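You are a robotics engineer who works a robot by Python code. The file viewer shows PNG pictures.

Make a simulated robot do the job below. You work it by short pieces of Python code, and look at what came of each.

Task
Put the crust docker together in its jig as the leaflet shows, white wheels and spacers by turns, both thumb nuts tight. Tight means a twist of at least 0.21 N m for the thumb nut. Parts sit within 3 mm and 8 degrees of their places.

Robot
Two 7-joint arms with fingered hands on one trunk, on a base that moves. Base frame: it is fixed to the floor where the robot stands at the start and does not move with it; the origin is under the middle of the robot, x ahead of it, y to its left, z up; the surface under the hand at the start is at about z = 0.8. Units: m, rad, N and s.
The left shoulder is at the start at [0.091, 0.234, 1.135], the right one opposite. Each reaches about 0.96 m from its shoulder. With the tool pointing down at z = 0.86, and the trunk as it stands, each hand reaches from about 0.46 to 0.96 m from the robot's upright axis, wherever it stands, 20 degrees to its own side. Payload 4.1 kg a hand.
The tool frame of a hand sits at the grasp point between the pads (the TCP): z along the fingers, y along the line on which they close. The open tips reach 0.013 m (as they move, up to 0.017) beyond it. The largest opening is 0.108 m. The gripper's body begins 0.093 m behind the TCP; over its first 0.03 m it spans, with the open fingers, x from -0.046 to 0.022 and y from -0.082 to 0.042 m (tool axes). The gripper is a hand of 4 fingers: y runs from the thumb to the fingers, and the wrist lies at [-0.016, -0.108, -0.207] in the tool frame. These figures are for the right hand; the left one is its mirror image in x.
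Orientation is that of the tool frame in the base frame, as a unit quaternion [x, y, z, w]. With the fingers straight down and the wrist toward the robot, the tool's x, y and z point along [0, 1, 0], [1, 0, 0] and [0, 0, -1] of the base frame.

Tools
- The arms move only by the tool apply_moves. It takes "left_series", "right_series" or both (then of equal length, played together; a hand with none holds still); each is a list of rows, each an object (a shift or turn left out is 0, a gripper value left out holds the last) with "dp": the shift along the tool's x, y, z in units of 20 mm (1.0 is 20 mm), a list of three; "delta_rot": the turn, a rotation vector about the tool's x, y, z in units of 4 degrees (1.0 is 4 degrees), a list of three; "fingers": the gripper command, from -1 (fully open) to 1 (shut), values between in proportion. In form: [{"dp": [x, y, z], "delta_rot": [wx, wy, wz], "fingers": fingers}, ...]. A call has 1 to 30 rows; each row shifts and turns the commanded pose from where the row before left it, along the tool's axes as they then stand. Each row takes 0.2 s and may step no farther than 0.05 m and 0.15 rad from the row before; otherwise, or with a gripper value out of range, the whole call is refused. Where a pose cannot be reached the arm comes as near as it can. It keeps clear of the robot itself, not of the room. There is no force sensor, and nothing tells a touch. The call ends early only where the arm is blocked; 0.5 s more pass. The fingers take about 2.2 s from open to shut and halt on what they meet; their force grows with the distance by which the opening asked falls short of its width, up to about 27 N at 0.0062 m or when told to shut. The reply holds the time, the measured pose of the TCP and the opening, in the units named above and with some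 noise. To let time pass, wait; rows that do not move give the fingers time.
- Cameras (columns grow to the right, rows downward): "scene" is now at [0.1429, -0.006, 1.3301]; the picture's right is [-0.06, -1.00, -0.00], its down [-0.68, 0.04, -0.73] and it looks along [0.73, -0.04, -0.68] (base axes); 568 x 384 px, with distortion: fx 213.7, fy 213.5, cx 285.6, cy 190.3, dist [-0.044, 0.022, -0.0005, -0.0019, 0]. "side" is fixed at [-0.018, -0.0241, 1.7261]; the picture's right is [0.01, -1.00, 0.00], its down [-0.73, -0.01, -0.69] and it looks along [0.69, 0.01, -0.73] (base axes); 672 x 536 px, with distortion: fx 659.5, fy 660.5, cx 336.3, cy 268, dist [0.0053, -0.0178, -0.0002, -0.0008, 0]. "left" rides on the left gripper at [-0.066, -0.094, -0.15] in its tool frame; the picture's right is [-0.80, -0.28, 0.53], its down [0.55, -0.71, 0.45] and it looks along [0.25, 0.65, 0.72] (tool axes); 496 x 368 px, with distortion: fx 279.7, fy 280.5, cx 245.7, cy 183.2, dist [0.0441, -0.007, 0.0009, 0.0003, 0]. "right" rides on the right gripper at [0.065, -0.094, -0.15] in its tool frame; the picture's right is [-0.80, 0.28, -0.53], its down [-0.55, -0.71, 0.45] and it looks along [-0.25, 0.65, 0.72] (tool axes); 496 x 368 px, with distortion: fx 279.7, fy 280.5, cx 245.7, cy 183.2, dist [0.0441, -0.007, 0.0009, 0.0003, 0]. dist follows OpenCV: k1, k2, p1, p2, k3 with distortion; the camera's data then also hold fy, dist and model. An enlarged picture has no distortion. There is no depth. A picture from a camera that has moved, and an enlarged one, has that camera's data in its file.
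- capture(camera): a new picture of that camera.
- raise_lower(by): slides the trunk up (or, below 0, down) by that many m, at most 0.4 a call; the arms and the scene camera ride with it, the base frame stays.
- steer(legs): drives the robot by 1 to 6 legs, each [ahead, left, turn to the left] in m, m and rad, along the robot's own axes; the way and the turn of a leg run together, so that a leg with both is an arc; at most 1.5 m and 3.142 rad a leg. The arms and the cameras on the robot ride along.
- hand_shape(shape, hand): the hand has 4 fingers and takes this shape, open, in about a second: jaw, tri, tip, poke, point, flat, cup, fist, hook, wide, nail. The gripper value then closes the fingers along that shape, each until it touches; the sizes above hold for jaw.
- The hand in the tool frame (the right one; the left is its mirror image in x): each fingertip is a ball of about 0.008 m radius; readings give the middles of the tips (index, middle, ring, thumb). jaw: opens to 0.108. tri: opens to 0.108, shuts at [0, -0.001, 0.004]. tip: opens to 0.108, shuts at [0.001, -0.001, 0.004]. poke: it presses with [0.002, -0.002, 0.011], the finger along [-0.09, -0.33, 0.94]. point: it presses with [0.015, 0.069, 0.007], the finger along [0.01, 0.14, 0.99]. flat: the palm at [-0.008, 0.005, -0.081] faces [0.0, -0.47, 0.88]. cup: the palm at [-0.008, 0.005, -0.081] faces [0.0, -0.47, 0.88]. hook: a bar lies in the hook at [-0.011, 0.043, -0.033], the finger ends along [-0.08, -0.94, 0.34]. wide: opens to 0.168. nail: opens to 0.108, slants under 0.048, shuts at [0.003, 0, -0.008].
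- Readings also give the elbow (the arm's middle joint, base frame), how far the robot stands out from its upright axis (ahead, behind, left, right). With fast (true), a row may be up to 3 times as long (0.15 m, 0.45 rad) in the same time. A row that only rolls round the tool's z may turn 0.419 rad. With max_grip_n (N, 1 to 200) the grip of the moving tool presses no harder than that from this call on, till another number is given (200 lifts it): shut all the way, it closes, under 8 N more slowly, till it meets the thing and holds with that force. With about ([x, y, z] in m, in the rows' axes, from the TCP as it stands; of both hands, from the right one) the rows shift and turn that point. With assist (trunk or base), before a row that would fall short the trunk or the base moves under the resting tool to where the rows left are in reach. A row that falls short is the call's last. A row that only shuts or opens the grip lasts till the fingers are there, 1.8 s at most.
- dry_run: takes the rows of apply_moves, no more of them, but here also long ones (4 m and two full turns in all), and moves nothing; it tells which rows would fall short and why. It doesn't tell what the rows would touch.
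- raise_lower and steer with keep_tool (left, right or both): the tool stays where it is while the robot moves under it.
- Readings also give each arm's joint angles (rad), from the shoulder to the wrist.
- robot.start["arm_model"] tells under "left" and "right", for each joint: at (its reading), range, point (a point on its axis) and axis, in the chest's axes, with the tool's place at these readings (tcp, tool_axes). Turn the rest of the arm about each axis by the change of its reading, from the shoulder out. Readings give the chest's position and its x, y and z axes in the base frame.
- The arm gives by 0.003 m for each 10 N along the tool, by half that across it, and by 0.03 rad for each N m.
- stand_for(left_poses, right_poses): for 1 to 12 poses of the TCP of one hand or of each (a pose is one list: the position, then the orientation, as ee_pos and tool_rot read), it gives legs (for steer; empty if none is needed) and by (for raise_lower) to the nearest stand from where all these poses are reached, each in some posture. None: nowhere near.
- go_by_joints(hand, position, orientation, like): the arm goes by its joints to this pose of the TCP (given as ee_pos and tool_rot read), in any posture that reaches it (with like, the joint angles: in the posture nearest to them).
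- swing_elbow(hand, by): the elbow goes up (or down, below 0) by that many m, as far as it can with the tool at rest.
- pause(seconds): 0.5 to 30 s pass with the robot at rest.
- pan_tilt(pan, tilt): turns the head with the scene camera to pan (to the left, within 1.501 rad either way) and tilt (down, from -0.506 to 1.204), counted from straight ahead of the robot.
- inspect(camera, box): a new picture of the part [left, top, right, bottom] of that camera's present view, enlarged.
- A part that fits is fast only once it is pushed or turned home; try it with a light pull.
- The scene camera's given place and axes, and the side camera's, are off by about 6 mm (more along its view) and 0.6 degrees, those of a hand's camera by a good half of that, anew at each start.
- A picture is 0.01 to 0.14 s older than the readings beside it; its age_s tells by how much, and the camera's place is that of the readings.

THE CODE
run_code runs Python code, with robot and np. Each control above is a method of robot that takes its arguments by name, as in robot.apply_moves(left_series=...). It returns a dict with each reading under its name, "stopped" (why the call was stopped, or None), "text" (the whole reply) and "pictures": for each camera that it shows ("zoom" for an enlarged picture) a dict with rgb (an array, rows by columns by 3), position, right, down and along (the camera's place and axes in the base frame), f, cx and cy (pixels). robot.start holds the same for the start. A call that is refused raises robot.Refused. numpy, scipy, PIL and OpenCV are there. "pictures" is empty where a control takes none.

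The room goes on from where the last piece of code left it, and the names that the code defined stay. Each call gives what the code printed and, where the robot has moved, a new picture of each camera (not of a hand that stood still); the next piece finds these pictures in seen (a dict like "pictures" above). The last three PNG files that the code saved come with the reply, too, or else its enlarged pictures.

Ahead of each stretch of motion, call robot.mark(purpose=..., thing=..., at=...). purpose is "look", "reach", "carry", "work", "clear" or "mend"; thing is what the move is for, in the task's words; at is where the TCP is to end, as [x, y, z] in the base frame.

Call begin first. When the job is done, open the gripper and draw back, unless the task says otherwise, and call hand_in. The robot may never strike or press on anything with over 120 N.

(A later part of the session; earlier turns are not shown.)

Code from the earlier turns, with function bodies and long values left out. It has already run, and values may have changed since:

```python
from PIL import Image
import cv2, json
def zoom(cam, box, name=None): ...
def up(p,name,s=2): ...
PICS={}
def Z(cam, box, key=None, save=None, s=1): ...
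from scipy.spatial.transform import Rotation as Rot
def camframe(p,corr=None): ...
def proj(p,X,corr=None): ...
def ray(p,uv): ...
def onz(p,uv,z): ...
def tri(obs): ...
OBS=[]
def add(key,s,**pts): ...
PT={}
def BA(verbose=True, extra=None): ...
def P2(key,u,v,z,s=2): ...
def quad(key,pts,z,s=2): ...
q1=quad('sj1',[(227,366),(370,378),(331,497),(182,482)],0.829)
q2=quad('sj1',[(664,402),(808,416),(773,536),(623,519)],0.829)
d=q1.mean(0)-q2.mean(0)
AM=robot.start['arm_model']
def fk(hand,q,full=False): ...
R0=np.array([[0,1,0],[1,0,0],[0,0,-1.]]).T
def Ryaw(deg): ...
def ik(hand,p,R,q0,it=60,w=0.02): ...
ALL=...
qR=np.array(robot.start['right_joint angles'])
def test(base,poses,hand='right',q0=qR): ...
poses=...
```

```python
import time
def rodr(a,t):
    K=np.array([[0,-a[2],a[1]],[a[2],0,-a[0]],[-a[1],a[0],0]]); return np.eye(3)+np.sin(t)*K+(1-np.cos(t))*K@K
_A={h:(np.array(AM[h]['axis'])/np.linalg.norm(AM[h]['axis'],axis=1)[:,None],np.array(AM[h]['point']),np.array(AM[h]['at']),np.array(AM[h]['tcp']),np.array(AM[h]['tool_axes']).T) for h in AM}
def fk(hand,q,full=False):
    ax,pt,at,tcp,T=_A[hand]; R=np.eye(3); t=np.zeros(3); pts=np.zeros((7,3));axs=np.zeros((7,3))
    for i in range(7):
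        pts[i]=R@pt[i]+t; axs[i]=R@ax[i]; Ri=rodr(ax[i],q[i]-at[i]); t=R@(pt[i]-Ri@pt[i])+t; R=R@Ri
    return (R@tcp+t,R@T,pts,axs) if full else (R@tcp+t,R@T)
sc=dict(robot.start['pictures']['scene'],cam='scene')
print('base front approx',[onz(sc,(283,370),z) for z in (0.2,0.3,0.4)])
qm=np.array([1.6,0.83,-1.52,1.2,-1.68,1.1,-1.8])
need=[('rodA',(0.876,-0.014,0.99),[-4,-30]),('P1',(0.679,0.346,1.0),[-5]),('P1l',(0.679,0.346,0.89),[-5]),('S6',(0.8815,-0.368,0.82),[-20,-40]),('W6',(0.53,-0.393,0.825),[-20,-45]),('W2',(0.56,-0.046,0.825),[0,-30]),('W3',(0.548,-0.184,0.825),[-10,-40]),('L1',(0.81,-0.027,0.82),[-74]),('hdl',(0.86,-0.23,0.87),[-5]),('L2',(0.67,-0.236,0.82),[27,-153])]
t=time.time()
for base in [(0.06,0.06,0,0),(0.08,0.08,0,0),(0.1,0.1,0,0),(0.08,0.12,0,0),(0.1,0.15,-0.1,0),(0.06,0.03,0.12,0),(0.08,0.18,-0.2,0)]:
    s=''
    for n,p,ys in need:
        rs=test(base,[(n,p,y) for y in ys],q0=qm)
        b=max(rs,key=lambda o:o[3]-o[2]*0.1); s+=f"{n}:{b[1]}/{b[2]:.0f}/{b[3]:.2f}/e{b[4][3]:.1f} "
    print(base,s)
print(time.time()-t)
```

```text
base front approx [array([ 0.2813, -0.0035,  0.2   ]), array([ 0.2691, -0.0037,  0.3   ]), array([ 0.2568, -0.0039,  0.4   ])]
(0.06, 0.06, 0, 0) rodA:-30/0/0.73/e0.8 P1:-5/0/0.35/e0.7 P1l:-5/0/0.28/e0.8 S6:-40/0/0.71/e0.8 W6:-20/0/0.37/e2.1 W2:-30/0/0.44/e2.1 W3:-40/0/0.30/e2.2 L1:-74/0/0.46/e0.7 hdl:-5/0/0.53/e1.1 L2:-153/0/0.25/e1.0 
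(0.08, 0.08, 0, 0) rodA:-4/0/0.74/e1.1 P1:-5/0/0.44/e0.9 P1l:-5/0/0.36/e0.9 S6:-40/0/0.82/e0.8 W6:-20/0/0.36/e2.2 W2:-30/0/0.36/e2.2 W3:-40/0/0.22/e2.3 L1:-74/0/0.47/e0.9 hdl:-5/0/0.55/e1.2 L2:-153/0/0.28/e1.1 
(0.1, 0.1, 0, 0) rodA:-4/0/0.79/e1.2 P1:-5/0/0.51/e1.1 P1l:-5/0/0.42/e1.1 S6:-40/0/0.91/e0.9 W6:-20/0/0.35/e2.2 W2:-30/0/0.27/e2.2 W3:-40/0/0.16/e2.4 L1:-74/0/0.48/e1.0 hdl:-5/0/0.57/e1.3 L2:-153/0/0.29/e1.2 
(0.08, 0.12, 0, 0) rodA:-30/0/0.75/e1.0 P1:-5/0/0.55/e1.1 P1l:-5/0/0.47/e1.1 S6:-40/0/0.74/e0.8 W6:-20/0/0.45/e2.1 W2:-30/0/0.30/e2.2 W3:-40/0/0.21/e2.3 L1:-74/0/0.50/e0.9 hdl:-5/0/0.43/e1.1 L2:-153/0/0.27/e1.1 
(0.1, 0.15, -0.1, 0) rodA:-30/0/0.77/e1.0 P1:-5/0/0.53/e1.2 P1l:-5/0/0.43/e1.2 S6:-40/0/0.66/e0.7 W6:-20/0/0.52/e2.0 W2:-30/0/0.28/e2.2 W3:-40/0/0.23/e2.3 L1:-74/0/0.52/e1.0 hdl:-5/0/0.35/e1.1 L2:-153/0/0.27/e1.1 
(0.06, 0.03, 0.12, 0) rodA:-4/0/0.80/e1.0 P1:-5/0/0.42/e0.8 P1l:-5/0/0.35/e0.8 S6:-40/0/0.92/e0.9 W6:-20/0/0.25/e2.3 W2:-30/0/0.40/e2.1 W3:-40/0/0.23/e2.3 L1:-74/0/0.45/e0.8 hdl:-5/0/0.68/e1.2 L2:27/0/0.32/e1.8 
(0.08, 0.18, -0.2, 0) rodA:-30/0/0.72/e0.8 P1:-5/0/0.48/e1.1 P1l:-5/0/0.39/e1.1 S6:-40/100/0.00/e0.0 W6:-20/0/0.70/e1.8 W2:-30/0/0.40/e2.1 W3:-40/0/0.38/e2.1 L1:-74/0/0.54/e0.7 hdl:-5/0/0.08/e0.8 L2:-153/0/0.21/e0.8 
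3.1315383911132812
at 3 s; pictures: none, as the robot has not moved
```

```python
need[-1]=('L2',(0.67,-0.236,0.82),[27])
for base in [(0.08,0.04,0.15,0),(0.09,0.02,0.2,0),(0.08,0.06,0.1,0),(0.08,0.0,0.25,0),(0.08,0.04,0.15,0.08),(0.08,0.04,0.15,-0.08)]:
    s=''
    for n,p,ys in need:
        rs=test(base,[(n,p,y) for y in ys],q0=qm)
        b=max(rs,key=lambda o:o[3]-o[2]*0.1); s+=f"{n}:{b[1]}/{b[2]:.0f}/{b[3]:.2f}/e{b[4][3]:.1f} "
    print(base,s)
    print('    nut',[(o[1],float(o[2]),float(o[3])) for o in test(base,[('n',(0.679,0.346,0.955),y) for y in (120,90,60,30,0,-30,-60,-90,-120)],q0=qm)])
```

```text
(0.08, 0.04, 0.15, 0) rodA:-4/0/0.88/e1.2 P1:-5/0/0.51/e0.9 P1l:-5/0/0.43/e0.9 S6:-40/0/0.92/e1.1 W6:-20/0/0.21/e2.3 W2:-30/0/0.31/e2.2 W3:-40/0/0.14/e2.4 L1:-74/0/0.45/e1.0 hdl:-5/0/0.73/e1.4 L2:27/0/0.34/e1.9 
    nut [(120, 568.7, 0.0), (90, 249.0, 0.0), (60, 0.0, 0.13), (30, 0.0, 0.66), (0, 0.0, 0.51), (-30, 0.0, 0.32), (-60, 136.3, 0.0), (-90, 92.8, 0.0), (-120, 160.3, 0.0)]
(0.09, 0.02, 0.2, 0) rodA:-4/0/0.88/e1.3 P1:-5/0/0.52/e0.9 P1l:-5/0/0.45/e0.9 S6:-40/0/0.87/e1.2 W6:-20/0/0.12/e2.4 W2:-30/0/0.29/e2.2 W3:-40/0/0.10/e2.4 L1:-74/0/0.44/e1.1 hdl:-5/0/0.83/e1.4 L2:27/0/0.49/e2.0 
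    nut [(120, 555.6, 0.0), (90, 224.5, 0.0), (60, 0.0, 0.2), (30, 0.0, 0.67), (0, 0.0, 0.52), (-30, 0.0, 0.33), (-60, 146.2, 0.0), (-90, 92.6, 0.0), (-120, 165.3, 0.0)]
(0.08, 0.06, 0.1, 0) rodA:-4/0/0.83/e1.2 P1:-5/0/0.50/e1.0 P1l:-5/0/0.43/e1.0 S6:-40/0/0.95/e1.0 W6:-20/0/0.27/e2.2 W2:-30/0/0.31/e2.2 W3:-40/0/0.16/e2.4 L1:-74/0/0.46/e1.0 hdl:-5/0/0.66/e1.3 L2:27/0/0.21/e1.9 
    nut [(120, 572.7, 0.0), (90, 259.0, 0.0), (60, 0.0, 0.1), (30, 0.0, 0.64), (0, 0.0, 0.5), (-30, 0.0, 0.31), (-60, 83.1, 0.0), (-90, 118.9, 0.0), (-120, 127.4, 0.0)]
(0.08, 0.0, 0.25, 0) rodA:-4/0/0.87/e1.3 P1:-5/0/0.52/e0.9 P1l:-5/0/0.45/e0.9 S6:-20/0/0.86/e1.2 W6:-20/0/0.09/e2.4 W2:-30/0/0.31/e2.2 W3:-40/0/0.11/e2.4 L1:-74/0/0.43/e1.0 hdl:-5/0/0.86/e1.5 L2:27/0/0.50/e2.0 
    nut [(120, 550.8, 0.0), (90, 231.8, 0.0), (60, 0.0, 0.19), (30, 0.0, 0.68), (0, 0.0, 0.53), (-30, 0.0, 0.31), (-60, 232.0, 0.0), (-90, 104.9, 0.0), (-120, 140.0, 0.0)]
(0.08, 0.04, 0.15, 0.08) rodA:-4/0/0.93/e1.2 P1:-5/0/0.46/e0.9 P1l:-5/0/0.36/e0.9 S6:-40/0/0.88/e1.0 W6:-45/0/0.26/e2.2 W2:-30/0/0.40/e2.1 W3:-40/0/0.23/e2.3 L1:-74/0/0.51/e0.9 hdl:-5/0/0.82/e1.3 L2:27/0/0.59/e1.8 
    nut [(120, 574.6, 0.0), (90, 270.3, 0.0), (60, 0.0, 0.16), (30, 0.0, 0.6), (0, 0.0, 0.45), (-30, 0.0, 0.26), (-60, 132.5, 0.0), (-90, 82.0, 0.0), (-120, 125.8, 0.0)]
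(0.08, 0.04, 0.15, -0.08) rodA:-4/0/0.77/e1.1 P1:-5/0/0.54/e0.9 P1l:-5/0/0.49/e0.9 S6:-40/0/0.92/e1.1 W6:-20/0/0.20/e2.3 W2:-30/0/0.27/e2.2 W3:-40/0/0.10/e2.4 L1:-74/0/0.39/e1.0 hdl:-5/0/0.64/e1.4 L2:27/0/0.18/e1.9 
    nut [(120, 534.8, 0.0), (90, 243.0, 0.0), (60, 0.0, 0.09), (30, 0.0, 0.7), (0, 0.0, 0.56), (-30, 0.0, 0.35), (-60, 218.4, 0.0), (-90, 107.9, 0.0), (-120, 178.1, 0.0)]
at 3 s; pictures: none, as the robot has not moved
```

```python
L=[robot.capture(camera='right')['pictures']['right'] for i in range(8)]
print(np.array([p['position'] for p in L]).std(0), np.array([p['along'] for p in L]).std(0), np.array([p['right'] for p in L]).std(0))
print(robot.capture(camera='right')['text'])
S=Z('scene',[0,0,568,384],'sc_full1','a.png',2)
Z('side',[0,150,290,382],'sd_left','b.png',2)
Z('scene',[280,150,400,260],'sc_jig1','c.png',2)
```

```text
[0. 0. 0.] [0. 0. 0.] [0. 0. 0.]
taken
at 3 s; pictures: a.png, b.png, c.png
```

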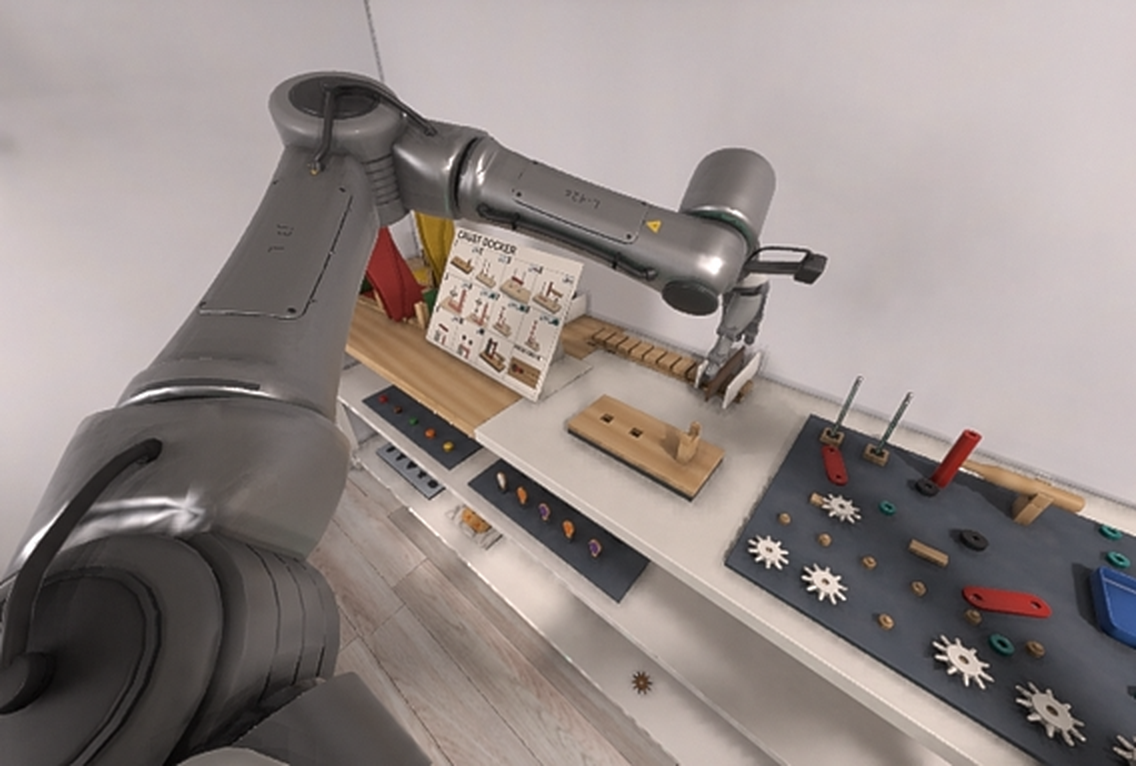

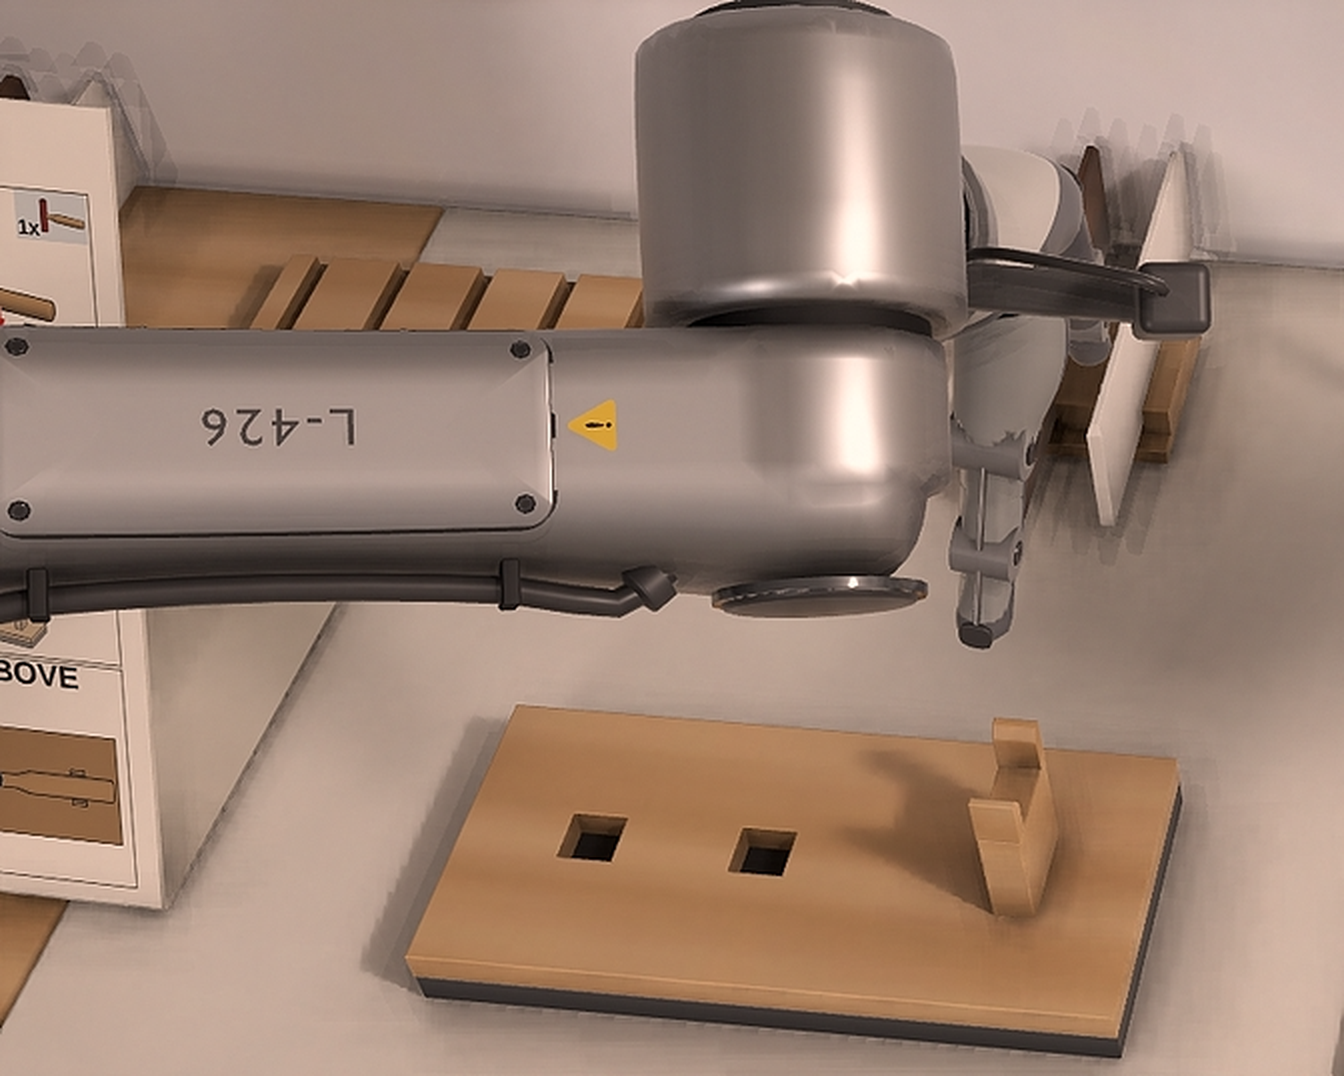

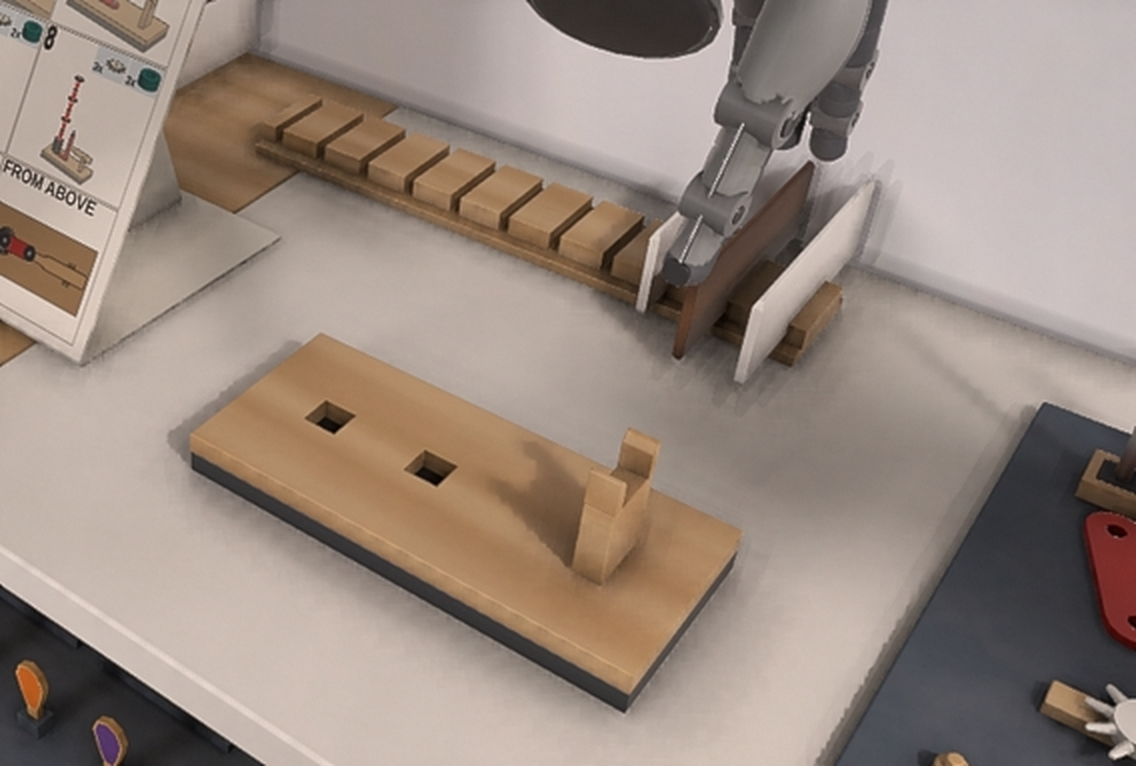

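```python
add('sc_jig1',2,jig_fl=(321,333),jig_fr=(742,531),jig_nl=(191,436),jig_nr=(631,683),P1_fl=(328,400),P1_fr=(356,415),P1_nr=(331,433),P1_nl=(304,418),P2_fl=(429,449),P2_fr=(458,466),P2_nr=(434,486),P2_nl=(404,469),matfl=(1043,403),L1f=(1116,531),forkF_l=(627,428),forkF_r=(659,441),forkN_l=(589,471),plate_nb=(740,381),plate_nt=(754,306),plate_ft=(871,180),leaf_b=(80,361))
add('sd_left',2,forkF_l=(993,718),forkF_r=(1037,721),forkN_l=(969,800),plate_nb=(1107,525),plate_nt=(1093,430),plate_ft=(1177,151),leaf_b=(162,908),leaf_t=(110,108))
add('sc_full1',2,leaf_t=(585,262),rodA=(860,377),rodB=(910,393),W3=(962,661),W4=(1050,711),S2=(1001,644),L2l=(976,597),L2r=(1038,607),nut2=(974,538),tube=(971,436))
add('l0c',2,forkF_l=(480,288),forkF_r=(540,261),forkN_l=(533,449))
add('l0b',2,plate_nb=(88,378),plate_nt=(24,320))
add('sj1',2,P1_fl=(227,366),P1_fr=(370,378),P1_nr=(331,497),P1_nl=(182,482),P2_fl=(664,402),P2_fr=(808,416),P2_nr=(773,536),P2_nl=(623,519),jig_fl=(79,87))
OBS=[o for o in OBS if not (o[0]=='z1' and o[1] in('hA_nl','hA_nr','hB_nl','hB_nr')) and not o[1].startswith('blk') and not(o[0]=='z3' and o[1][:2] in('P1','P2'))]
add('sh1',2,hA_nl=(242,762),hA_nr=(438,775),hB_nl=(677,795),hB_nr=(871,810))
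s=BA()
```

```text
side [ 1.4331  0.547  -0.0059] [ 0.1673 -0.2666 -0.1257]
scene [ 6.9454  0.1142 -0.8926] [ 0.1144 -0.1523  0.3585]
left [-0.4767  1.9437  3.4502] [ 0.1722 -0.0025 -0.0357]
right [ 0.9532 -0.2306 -3.1018] [-0.2044 -0.0007  0.0184]
rodA [ 0.8768 -0.0135  0.9512] [('r0a', 0.9), ('l0a', 0.3), ('z1', 0.5), ('sc_full1', 0.4)]
rodB [ 0.8704 -0.0827  0.9513] [('r0a', 0.5), ('l0a', 0.4), ('z1', 0.2), ('sc_full1', 0.6)]
hA_nl [0.8616 0.0026 0.825 ] [('r0a', 0.6), ('l0a', 1.4), ('sh1', 1.6)]
hA_nr [ 0.8592 -0.0278  0.8249] [('r0a', 1.6), ('l0a', 2.0), ('sh1', 0.8)]
hA_fr [ 0.8929 -0.03    0.8222] [('r0a', 0.4), ('l0a', 0.3), ('z1', 0.6)]
hB_nl [ 0.8558 -0.0662  0.8244] [('r0a', 2.0), ('l0a', 0.5), ('sh1', 0.5)]
hB_fl [ 0.8882 -0.0688  0.8232] [('r0a', 0.3), ('l0a', 0.2), ('z1', 0.4)]
hB_fr [ 0.8857 -0.0993  0.8235] [('r0a', 0.4), ('l0a', 0.6), ('z1', 0.7)]
hB_nr [ 0.8538 -0.0964  0.8235] [('r0a', 0.9), ('l0a', 0.7), ('sh1', 1.1)]
L1f [ 0.8409 -0.0181  0.8164] [('r0a', 0.3), ('l0a', 0.4), ('z1', 0.7), ('l0b', 0.3), ('sc_jig1', 0.4)]
L1n [ 0.7784 -0.0359  0.8164] [('r0a', 0.2), ('z1', 0.5), ('r0b', 0.4), ('l0b', 0.2)]
tube [ 0.8651 -0.172   0.9154] [('r0a', 0.2), ('z1', 0.2), ('sc_full1', 0.6)]
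nut1 [ 0.8265 -0.1534  0.8264] [('r0a', 0.1), ('l0a', 0.4), ('z1', 0.4), ('r0b', 0.3)]
matfl [0.9412 0.0307 0.8097] [('r0a', 1.3), ('l0a', 0.2), ('z1', 0.5), ('l0b', 0.6), ('sc_jig1', 0.1)]
hA_fl [0.8941 0.0009 0.8234] [('l0a', 1.0), ('z1', 0.7)]
S1 [ 0.7505 -0.1063  0.8197] [('z1', 1.2), ('r0b', 0.4), ('z4', 0.6)]
nut2 [ 0.7504 -0.2067  0.825 ] [('z1', 0.3), ('r0b', 0.1), ('z2', 0.3), ('sc_full1', 0.4)]
W7 [ 0.7031 -0.0473  0.8271] [('z1', 0.4), ('r0b', 0.1), ('l0b', 0.1), ('z4', 0.4)]
L2l [ 0.6554 -0.2072  0.8157] [('r0b', 0.3), ('r0c', 0.3), ('z5', 0.1), ('sc_full1', 0.4)]
L2r [ 0.6845 -0.2652  0.8156] [('r0b', 0.7), ('r0c', 0.3), ('z5', 0.3), ('z2', 0.3), ('sc_full1', 1.7)]
peg3 [ 0.6315 -0.0915  0.8221] [('r0b', 0.5), ('z4', 0.4)]
peg4 [ 0.6268 -0.1459  0.8216] [('r0b', 0.3), ('z4', 0.3)]
peg5 [ 0.6213 -0.2004  0.8229] [('r0c', 0.6), ('z5', 0.5)]
peg6 [ 0.6171 -0.255   0.8219] [('r0c', 0.5), ('z5', 0.5)]
S2 [ 0.5999 -0.2243  0.8194] [('r0c', 0.1), ('z5', 0.0), ('sc_full1', 0.2)]
W3 [ 0.5481 -0.1842  0.827 ] [('r0c', 0.4), ('z4', 0.3), ('z5', 0.1), ('sc_full1', 0.4)]
W4 [ 0.541  -0.2536  0.8261] [('r0c', 0.3), ('z5', 0.3), ('sc_full1', 0.4)]
peg1 [0.6407 0.0172 0.8225] [('l0b', 0.4), ('z4', 0.3)]
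jig_fr [0.7193 0.1339 0.829 ] [('l0b', 0.3), ('l0c', 0.0), ('z3', 0.2), ('sc_jig1', 0.1)]
jig_nr [0.6018 0.1434 0.8261] [('l0c', 0.9), ('z3', 1.2), ('sc_jig1', 1.7)]
P1_fl [0.69   0.3561 0.829 ] [('l0c', 0.6), ('sc_jig1', 1.3), ('sj1', 0.4)]
P1_fr [0.6874 0.3348 0.83  ] [('l0c', 0.5), ('sc_jig1', 0.4), ('sj1', 0.2)]
P1_nr [0.6671 0.3361 0.8286] [('l0c', 0.4), ('sc_jig1', 2.5), ('sj1', 0.5)]
P1_nl [0.6698 0.3581 0.828 ] [('l0c', 0.4), ('sc_jig1', 0.5), ('sj1', 0.3)]
jig_fl [0.7449 0.3924 0.8259] [('z3', 0.5), ('sc_jig1', 0.1), ('sj1', 0.3)]
jig_nl [0.6278 0.4036 0.8228] [('z3', 0.0), ('sc_jig1', 0.0)]
P2_fl [0.6851 0.292  0.8283] [('sc_jig1', 2.4), ('sj1', 0.3)]
P2_fr [0.6822 0.2707 0.8291] [('sc_jig1', 0.1), ('sj1', 0.0)]
P2_nr [0.6563 0.2697 0.8349] [('sc_jig1', 1.8), ('sj1', 0.2)]
P2_nl [0.6627 0.293  0.83  ] [('sc_jig1', 0.8), ('sj1', 0.2)]
forkF_l [0.6852 0.1901 0.892 ] [('sc_jig1', 0.1), ('sd_left', 0.1), ('l0c', 0.1)]
forkF_r [0.6835 0.1741 0.8929] [('sc_jig1', 0.1), ('sd_left', 0.2), ('l0c', 0.0)]
forkN_l [0.65   0.1939 0.889 ] [('sc_jig1', 0.2), ('sd_left', 0.2), ('l0c', 0.1)]
plate_nb [0.8548 0.1776 0.8156] [('sc_jig1', 0.7), ('sd_left', 0.5), ('l0b', 0.2)]
plate_nt [0.8576 0.1788 0.8663] [('sc_jig1', 1.3), ('sd_left', 1.1), ('l0b', 0.6)]
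plate_ft [1.0339 0.1629 0.8673] [('sc_jig1', 0.2), ('sd_left', 0.2)]
leaf_b [0.6576 0.5067 0.8099] [('sc_jig1', 0.3), ('sd_left', 0.1)]
leaf_t [0.7985 0.4832 1.0736] [('sd_left', 0.1), ('sc_full1', 0.4)]
at 3 s; pictures: none, as the robot has not moved
```

```python
robot.mark(purpose="reach", thing="rods (stand from which parts and jig are in reach)", at=[0.72,-0.158,1.084])
r=robot.steer(legs=[[0.083,0.05,0.12]])
print(r['stopped'])
r=robot.pan_tilt(pan=0.0,tilt=0.8)
print(r['text']); ST=r
```

```text
None
clock: 6.1
left_ee_pos: [0.7138, 0.2842, 1.0487]
left_tool_rot: [0.664, 0.748, 0.0, -0.002]
left_finger_gap: 0.1076
left_shape: jaw
left_fingertips: [[-0.0095, 0.0606, 0.0042], [0.0101, 0.0609, 0.0045], [0.0276, 0.0619, 0.0003], [0.0082, -0.0604, 0.0029]]
left_joint angles: [1.874, 1.129, -1.674, 2.094, 1.229, -1.152, 1.484]
left_elbow: [0.386, 0.5512, 1.3011]
right_ee_pos: [0.72, -0.1581, 1.0827]
right_tool_rot: [0.664, 0.748, 0.0, -0.001]
right_finger_gap: 0.1075
right_shape: jaw
right_fingertips: [[0.0084, 0.0615, 0.0041], [-0.0095, 0.0618, 0.0036], [-0.0277, 0.0619, 0.0007], [-0.0063, -0.0613, 0.0021]]
right_joint angles: [1.121, 1.216, -0.469, 1.806, -1.913, 1.649, -2.449]
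right_elbow: [0.4631, -0.443, 1.1393]
trunk travel left (down, up): [-0.626, 0.314]
robot x, y, heading: [0.0808, 0.0559, 0.115]
stands out: [0.739, 0.289, 0.534, 0.625]
chest position: [0.0861, 0.0544, 1.1196]
chest axes: [[0.9929, 0.1186, -0.0042], [-0.1186, 0.9929, 0.0006], [0.0043, -0.0001, 1.0]]
head pan, tilt: [0.002, 0.798]
at 6 s; pictures: scene, right, left, side
```

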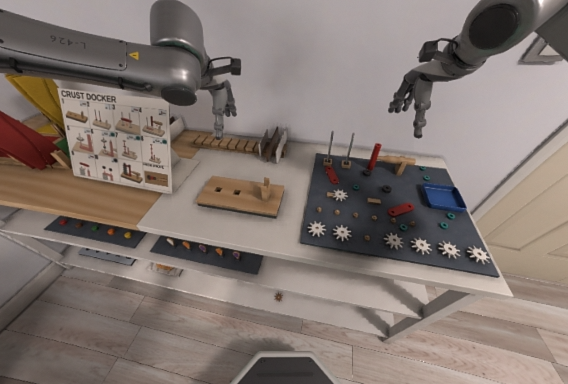

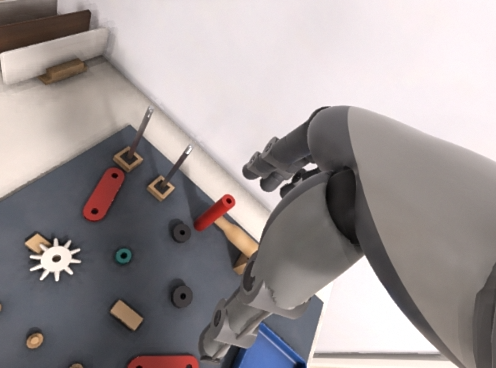

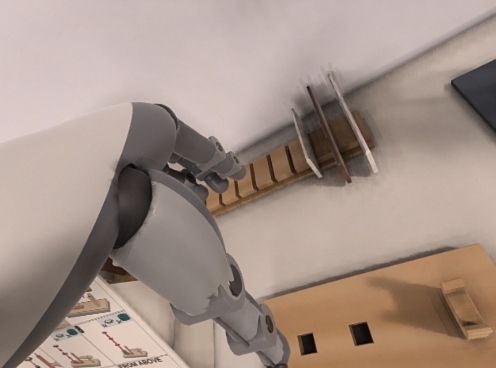

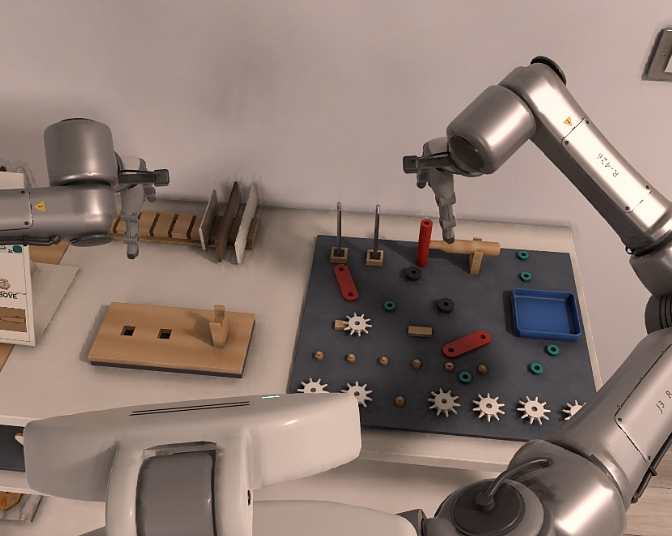

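```python
from scipy.ndimage import map_coordinates, gaussian_filter
SIZE={'side':(672,536),'scene':(568,384),'left':(496,368),'right':(496,368)}
_cap={}
def rawpix(cam,X):
    p=dict(robot.capture(camera=cam)['pictures'][cam],cam=cam)
    o,R=camframe(p); q=(np.atleast_2d(X)-o)@R
    K=np.array([[p['f'],0,p['cx']],[0,p.get('fy',p['f']),p['cy']],[0,0,1.]])
    uv,_=cv2.projectPoints(q,np.zeros(3),np.zeros(3),K,np.array(p['dist'],float))
    return uv[:,0]
def ZAT(cam,X,zf=6,key=None,save=None,s=2):
    W,H=SIZE[cam]; uv=rawpix(cam,X).mean(0); w,h=W/zf,H/zf
    l=np.clip(uv[0]-w/2,0,W-w); t=np.clip(uv[1]-h/2,0,H-h)
    return Z(cam,[l,t,l+w,t+h],key,save,s)
def circ(c,r,n=48,R=np.eye(3),a0=0,a1=360):
    a=np.radians(np.linspace(a0,a1,n,endpoint=(a1-a0<360))); return np.array(c)+r*np.stack([np.cos(a),np.sin(a),0*a],1)@R.T
def show(p,name,pts=None,curves=None,s=2,crop=None):
    im=cv2.resize(p['rgb'],None,fx=s,fy=s,interpolation=cv2.INTER_CUBIC)
    im=np.ascontiguousarray(im)
    for c in curves or []:
        uv=(proj(p,np.array(c))+.5)*s-.5
        for q in uv:
            if np.all(np.abs(q)<1e4): cv2.circle(im,(int(q[0]*8),int(q[1]*8)),8,(255,255,0),-1,cv2.LINE_AA,3)
    for n,X in (pts or {}).items():
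        q=(proj(p,np.array(X))+.5)*s-.5
        if 0<=q[0]<im.shape[1] and 0<=q[1]<im.shape[0]:
            cv2.drawMarker(im,(int(round(q[0])),int(round(q[1]))),(0,255,0),cv2.MARKER_CROSS,9,1); cv2.putText(im,n,(int(q[0])+6,int(q[1])-6),0,0.4,(0,255,255),1)
    if name: Image.fromarray(im).save(name)
    return im
Z('right',[70,90,250,230],'r1a'); show(PICS['r1a'],'a.png',PT)
Z('right',[10,200,220,368],'r1b'); show(PICS['r1b'],'b.png',PT)
Z('left',[280,230,496,368],'l1a'); show(PICS['l1a'],'c.png',PT)
```

```text
at 6 s; pictures: a.png, b.png, c.png
```

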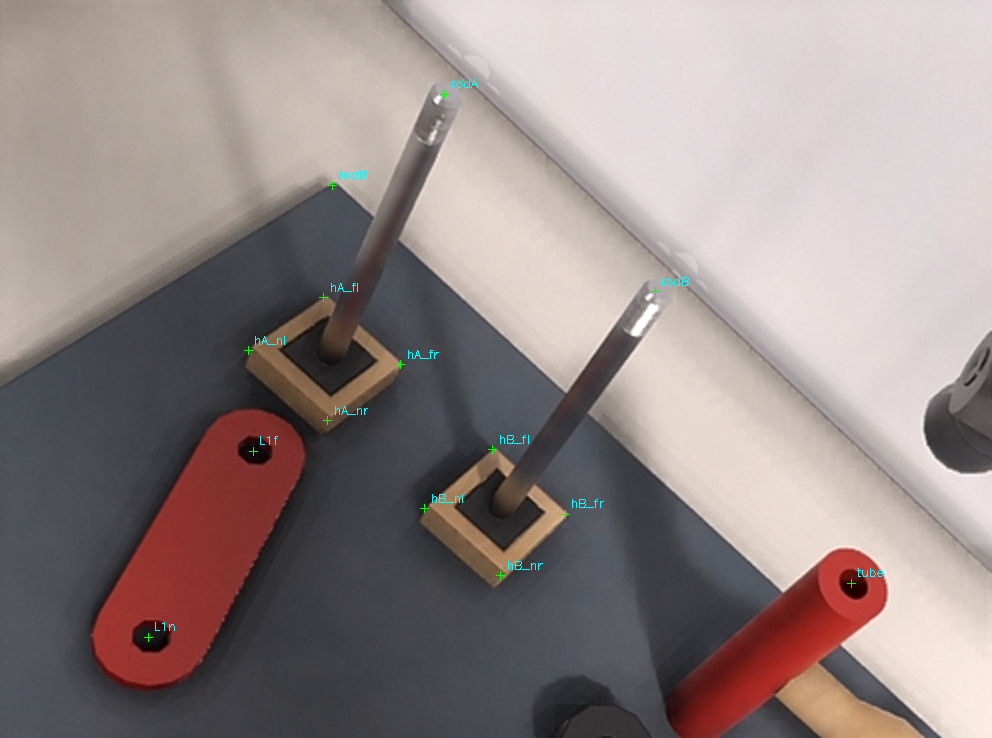

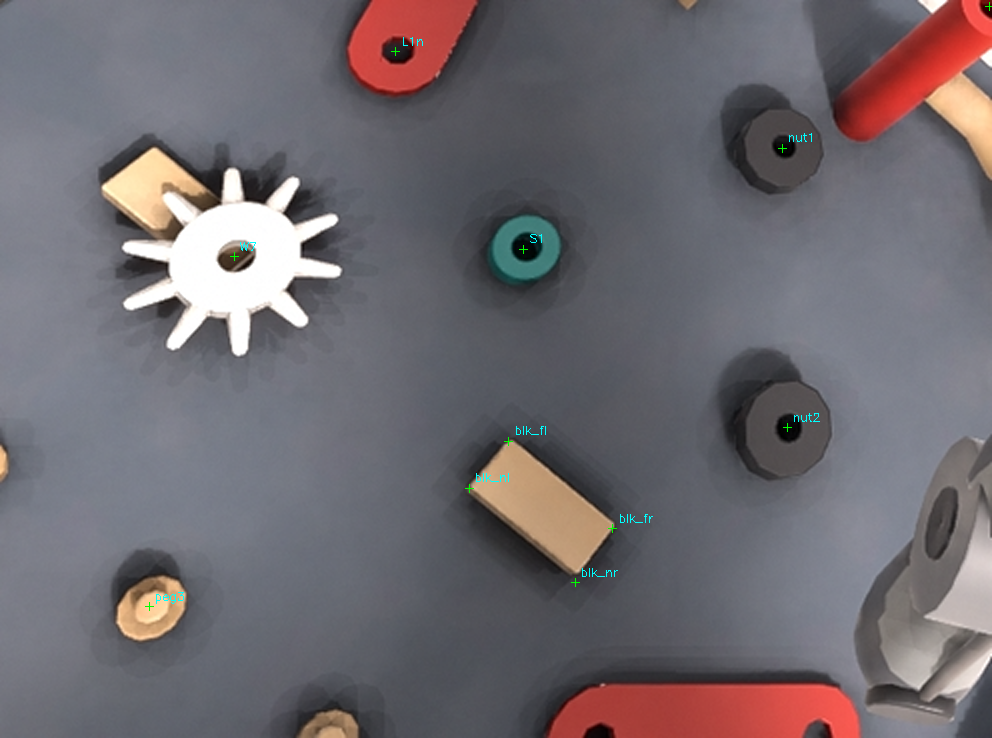

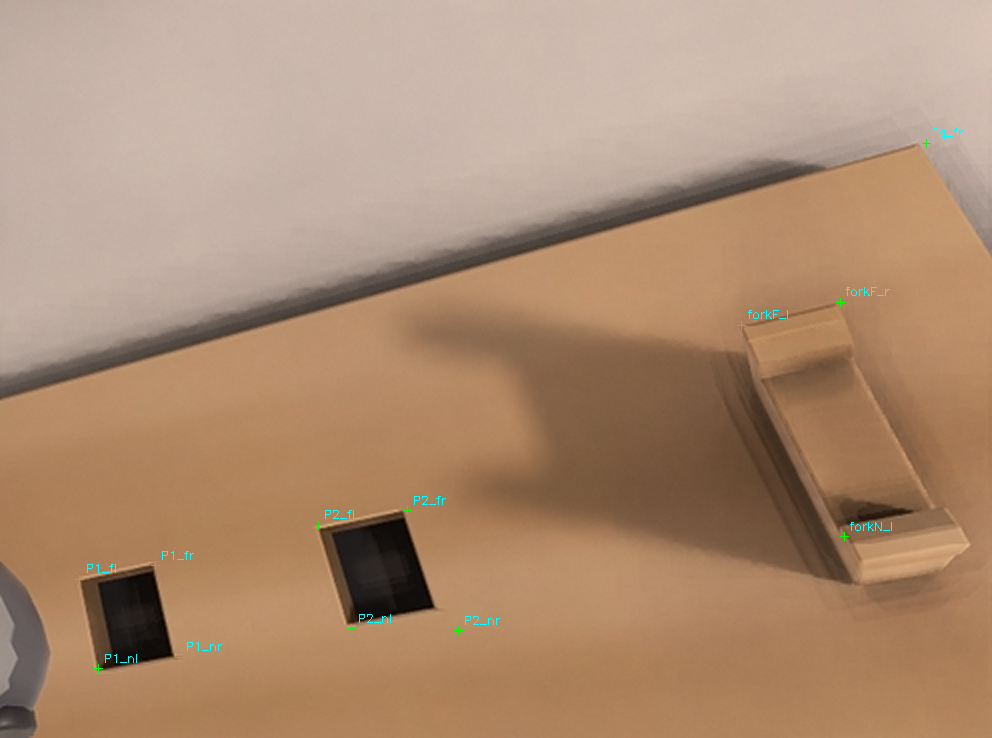

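```python
def _gr(p):
    if '_g' not in p:
        im=p['rgb'].astype(float); im=np.sqrt(im+4)*16
        p['_g']=(np.stack([gaussian_filter(im[...,c],0.9,order=(0,1)) for c in range(3)],-1),np.stack([gaussian_filter(im[...,c],0.9,order=(1,0)) for c in range(3)],-1))
    return p['_g']
def gmag(p,uv,n):
    gx,gy=_gr(p); sh=uv.shape[:-1]; co=[uv[...,1].ravel(),uv[...,0].ravel()]; n=np.broadcast_to(n,uv.shape).reshape(-1,2); s=0
    for c in range(3):
        s=s+(map_coordinates(gx[...,c],co,order=1,cval=0)*n[:,0]+map_coordinates(gy[...,c],co,order=1,cval=0)*n[:,1])**2
    return np.sqrt(s).reshape(sh)
def normals(uv,closed=True):
    t=np.roll(uv,-1,0)-np.roll(uv,1,0) if closed else np.gradient(uv,axis=0)
    n=np.stack([t[:,1],-t[:,0]],1); return n/np.linalg.norm(n,axis=1)[:,None]
def edges(p,uv,n,w):
    ts=np.arange(-w,w+.01,0.25); g=gmag(p,uv[:,None]+ts[None,:,None]*n[:,None],n[:,None])
    g2=g*np.exp(-0.5*(ts/(w*1.2))**2); i=g2.argmax(1); ok=(i>0)&(i<len(ts)-1); gm=g[np.arange(len(i)),i]
    return ts[i],np.where(ok,gm,0)
def fitcurves(p,curves,center,search=6,scale=True,closed=True):
    U=[proj(p,c) for c in curves]; N=np.vstack([normals(u,closed) for u in U]); c0=proj(p,np.array(center)); uv=np.vstack(U)
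    sh=np.stack(np.meshgrid(np.arange(-search,search+.1,1),np.arange(-search,search+.1,1)),-1).reshape(-1,2)
    g=gmag(p,uv[None]+sh[:,None],N[None]); sc=np.sqrt(g).mean(1); d=sh[sc.argmax()].astype(float)
    idx=np.concatenate([np.full(len(u),i) for i,u in enumerate(U)]); k=np.zeros(len(U))
    for w in (2.5,1.5,1.5):
        cur=uv+d+(uv-c0)*k[idx][:,None]; t,gm=edges(p,cur,N,w); wt=np.minimum(gm/ (np.median(gm)+1e-6),1.0)
        A=np.c_[N,(((uv-c0)*N).sum(1))[:,None]*(idx[:,None]==np.arange(len(U)))] if scale else N
        x=np.zeros(A.shape[1])
        for it in range(5):
            ww=wt/np.sqrt(1+((t-A@x)/0.4)**2*(it>0)); x=np.linalg.lstsq(A*ww[:,None],t*ww,rcond=None)[0]
        d+=x[:2]
        if scale: k+=x[2:]
    res=np.abs(t-A@x); return c0+d,1+k,float(np.mean((res<0.7)&(gm>0)))
RAD={'W':[0.0046,0.015],'S':[0.0046,0.0104],'L':[0.0045],'nut':[0.0042],'tube':[0.0045,0.0105]}
def kind(n):
    for k in ('nut','tube','W','S','L'):
        if n.startswith(k): return k
def auto(key,names,search=6,verbose=True,minq=0.6):
    global OBS
    p=PICS[key]; H,W=p['rgb'].shape[:2]
    for n in names:
        X=PT[n]; rs=RAD[kind(n)]; cv=[circ(X,r) for r in rs]; u=proj(p,cv[-1])
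        if u.min()<2 or u[:,0].max()>W-3 or u[:,1].max()>H-3: continue
        uv,k,q=fitcurves(p,cv,X,search)
        if verbose: print(key,n,(uv-proj(p,X)).round(1),(np.array(rs)*k*2000).round(2),round(q,2))
        if q>=minq:
            OBS=[o for o in OBS if not(o[0]==key and o[1]==n)]; OBS.append([key,n,uv,2.5])
for n in ALL: PT[n]=ALL[n]
round_=[n for n in PT if kind(n)]
Z('right',[0,240,180,368],'r1c'); Z('scene',[295,170,400,245],'c1a'); Z('scene',[385,175,500,270],'c1b'); Z('scene',[315,125,440,200],'c1c')
Z('side',[490,230,602,320],'s1a');Z('side',[490,330,602,420],'s1b');Z('side',[400,320,512,420],'s1c');Z('side',[370,255,482,345],'s1d')
for k in ['z1','z2','z4','z5','r0a','r0b','r0c','l0a','l0b','sh1','sw7','r0w7','l0w7','r1a','r1b','c1a','c1b','c1c','s1a','s1b','s1c','s1d']: auto(k,round_)
```

```text
z1 L1f [ 0.1 -0.1] [9.2] 1.0
z1 L1n [ 0.1 -0.2] [9.27] 0.98
z1 tube [0.4 0.2] [ 8.93 21.87] 0.96
z1 nut1 [-0.1 -0.2] [8.35] 1.0
z1 S1 [-0.1 -0.1] [ 8.96 19.96] 0.99
z1 nut2 [ 0.1 -0.4] [8.29] 1.0
z2 nut2 [ 0.1 -0.3] [8.33] 1.0
z2 L2r [-0.5 -0.3] [9.14] 0.98
z2 S5 [ 0.7 -0.9] [ 8.87 19.89] 1.0
z2 S6 [ 1.2 -1.5] [ 8.77 19.94] 1.0
z4 S1 [-0.1 -0.4] [ 8.96 19.91] 0.99
z4 nut2 [ 0.2 -0.7] [8.26] 1.0
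z4 W7 [0.1 0.1] [ 8.96 29.95] 0.95
z4 W1 [-0.8  1.3] [ 9.04 29.88] 0.94
z4 W2 [-0.8  1.2] [ 9.08 29.83] 0.95
z5 L2l [ 0.1 -0.1] [9.29] 1.0
z5 L2r [-0.6 -0.7] [9.22] 1.0
z5 S2 [-0.   0.3] [ 8.92 19.86] 1.0
z5 W3 [-0.5  0.5] [ 9.05 29.86] 0.93
z5 W4 [-0.1 -0.3] [ 9.01 29.84] 0.97
z5 S3 [0.1 0.8] [ 8.98 19.81] 0.97
z5 S4 [ 0.4 -0.1] [ 8.94 19.82] 1.0
z5 W5 [-0.7  1.3] [ 9.01 29.75] 0.95
z5 W6 [-0.4  1.5] [ 9.04 29.75] 0.97
r0a L1f [-0.1 -0.2] [8.99] 1.0
r0a L1n [ 0.1 -0.2] [9.08] 1.0
r0a tube [-0.4 -0.1] [ 8.79 21.71] 0.96
r0a nut1 [ 0.2 -0.2] [8.29] 1.0
r0b L1n [ 0.2 -0.4] [9.1] 1.0
r0b nut1 [ 0.2 -0.3] [8.21] 1.0
r0b S1 [ 0.4 -0.3] [ 8.81 19.79] 1.0
r0b nut2 [-0.5 -0.2] [8.3] 1.0
r0b W7 [-0.2 -0. ] [ 8.79 30.11] 0.95
r0b L2l [-0.  -0.1] [9.28] 1.0
r0b L2r [-0.4 -0.5] [9.13] 1.0
r0c L2r [-0.4 -0.6] [9.17] 1.0
r0c S2 [ 0.2 -0.2] [ 8.88 19.87] 0.99
r0c W3 [-0.6  0.5] [ 8.32 30.26] 0.85
r0c W4 [-1.   0.2] [ 8.81 30.11] 0.92
l0a L1f [-0.2  0.1] [9.08] 1.0
l0a nut1 [-0.4 -0.5] [8.21] 1.0
l0b L1f [-0.4  0. ] [8.81] 1.0
l0b L1n [-0.3 -0.3] [9.12] 1.0
sh1 L1f [0.1 0.3] [9.28] 0.96
sh1 nut1 [0.4 0.1] [8.3] 0.98
sw7 L1n [ 0.5 -0.4] [9.29] 0.94
sw7 S1 [-0.  -0.2] [ 9.01 19.95] 0.98
sw7 W7 [0.6 0.7] [ 9.02 29.91] 0.97
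r0w7 L1n [ 0.7 -0.2] [9.25] 0.98
r0w7 S1 [ 1.3 -0.1] [ 8.96 19.93] 0.97
r0w7 W7 [0.1 0.3] [ 8.95 29.97] 0.89
r1a L1f [ 1.1 -0.5] [9.08] 1.0
r1a L1n [ 1.5 -0.7] [9.09] 1.0
r1a tube [1.  0.3] [ 8.77 21.65] 0.95
r1b L1n [ 1.2 -0.7] [9.] 1.0
r1b nut1 [ 1.  -0.9] [8.2] 1.0
r1b S1 [ 1.6 -1.1] [ 8.7  19.66] 1.0
r1b nut2 [0.9 0.1] [8.24] 1.0
r1b W7 [ 1.4 -0.4] [ 8.59 30.29] 0.9
c1a L1n [ 1.9 -1.4] [8.86] 1.0
c1a nut1 [ 1.9 -1.5] [7.75] 1.0
c1a S1 [ 2.1 -1.6] [ 8.39 20.06] 1.0
c1a nut2 [ 3.1 -2.3] [7.74] 1.0
c1a W7 [ 2.8 -1.3] [ 8.7  30.07] 0.94
c1a L2l [ 3.6 -2.3] [8.82] 1.0
c1a W1 [ 2.7 -0.6] [ 8.82 30.  ] 0.96
c1a W2 [ 3.  -1.1] [ 8.83 29.9 ] 0.95
c1b nut2 [ 2.4 -1.9] [7.81] 1.0
c1b L2l [ 2.7 -1.9] [8.74] 1.0
c1b L2r [ 2.1 -2. ] [8.52] 1.0
c1b S2 [ 2.6 -1.8] [ 8.48 20.05] 0.98
c1b W3 [ 2.7 -1.8] [ 8.63 30.14] 0.94
c1b W4 [ 3.5 -2.2] [ 8.67 29.9 ] 0.95
c1b S3 [ 2.3 -1.5] [ 8.41 20.11] 1.0
c1b S4 [ 2. -2.] [ 8.45 20.07] 0.99
c1b S5 [ 1.4 -1.7] [ 8.06 19.95] 1.0
c1b W5 [ 3.  -1.6] [ 8.71 29.82] 0.97
c1b W6 [ 3.4 -1.7] [ 8.71 29.88] 0.93
c1c L1f [ 1.4 -1. ] [8.42] 1.0
c1c L1n [ 1.6 -1.3] [8.75] 1.0
c1c tube [ 2.1 -1.7] [ 8.33 21.47] 0.96
c1c nut1 [ 1.4 -1.6] [7.7] 1.0
c1c S1 [ 1.8 -1.5] [ 8.43 20.1 ] 1.0
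c1c nut2 [ 2.7 -2.2] [7.68] 1.0
c1c W7 [ 2.4 -1.2] [ 8.64 30.19] 0.98
c1c S5 [ 1.5 -2. ] [ 8.09 20.  ] 0.99
c1c S6 [ 1.5 -2.2] [ 8.09 20.54] 0.9
s1a S5 [ 1.4 -1.8] [ 8.91 19.92] 0.99
s1a S6 [ 2.3 -2.5] [ 8.93 19.93] 1.0
s1b S3 [0.4 1.1] [ 9.   19.91] 1.0
s1b S4 [ 0.7 -0.3] [ 9.01 19.87] 1.0
s1b W5 [-0.9  1.8] [ 9.06 29.79] 0.97
s1c L2l [ 0.4 -0.5] [9.31] 1.0
s1c L2r [-0.7 -1. ] [9.26] 0.96
s1c S2 [0.  0.4] [ 9.01 19.81] 0.99
s1c W3 [-0.8  0.5] [ 9.07 29.83] 0.96
s1c W4 [-0.1 -0.2] [ 9.02 29.8 ] 0.98
s1d nut1 [ 0.2 -0.4] [8.41] 1.0
s1d S1 [ 0.1 -0.3] [ 9.   19.89] 0.98
s1d nut2 [ 0.4 -0.6] [8.38] 1.0
at 6 s; pictures: 056_zoom.png, 057_zoom.png, 058_zoom.png
```

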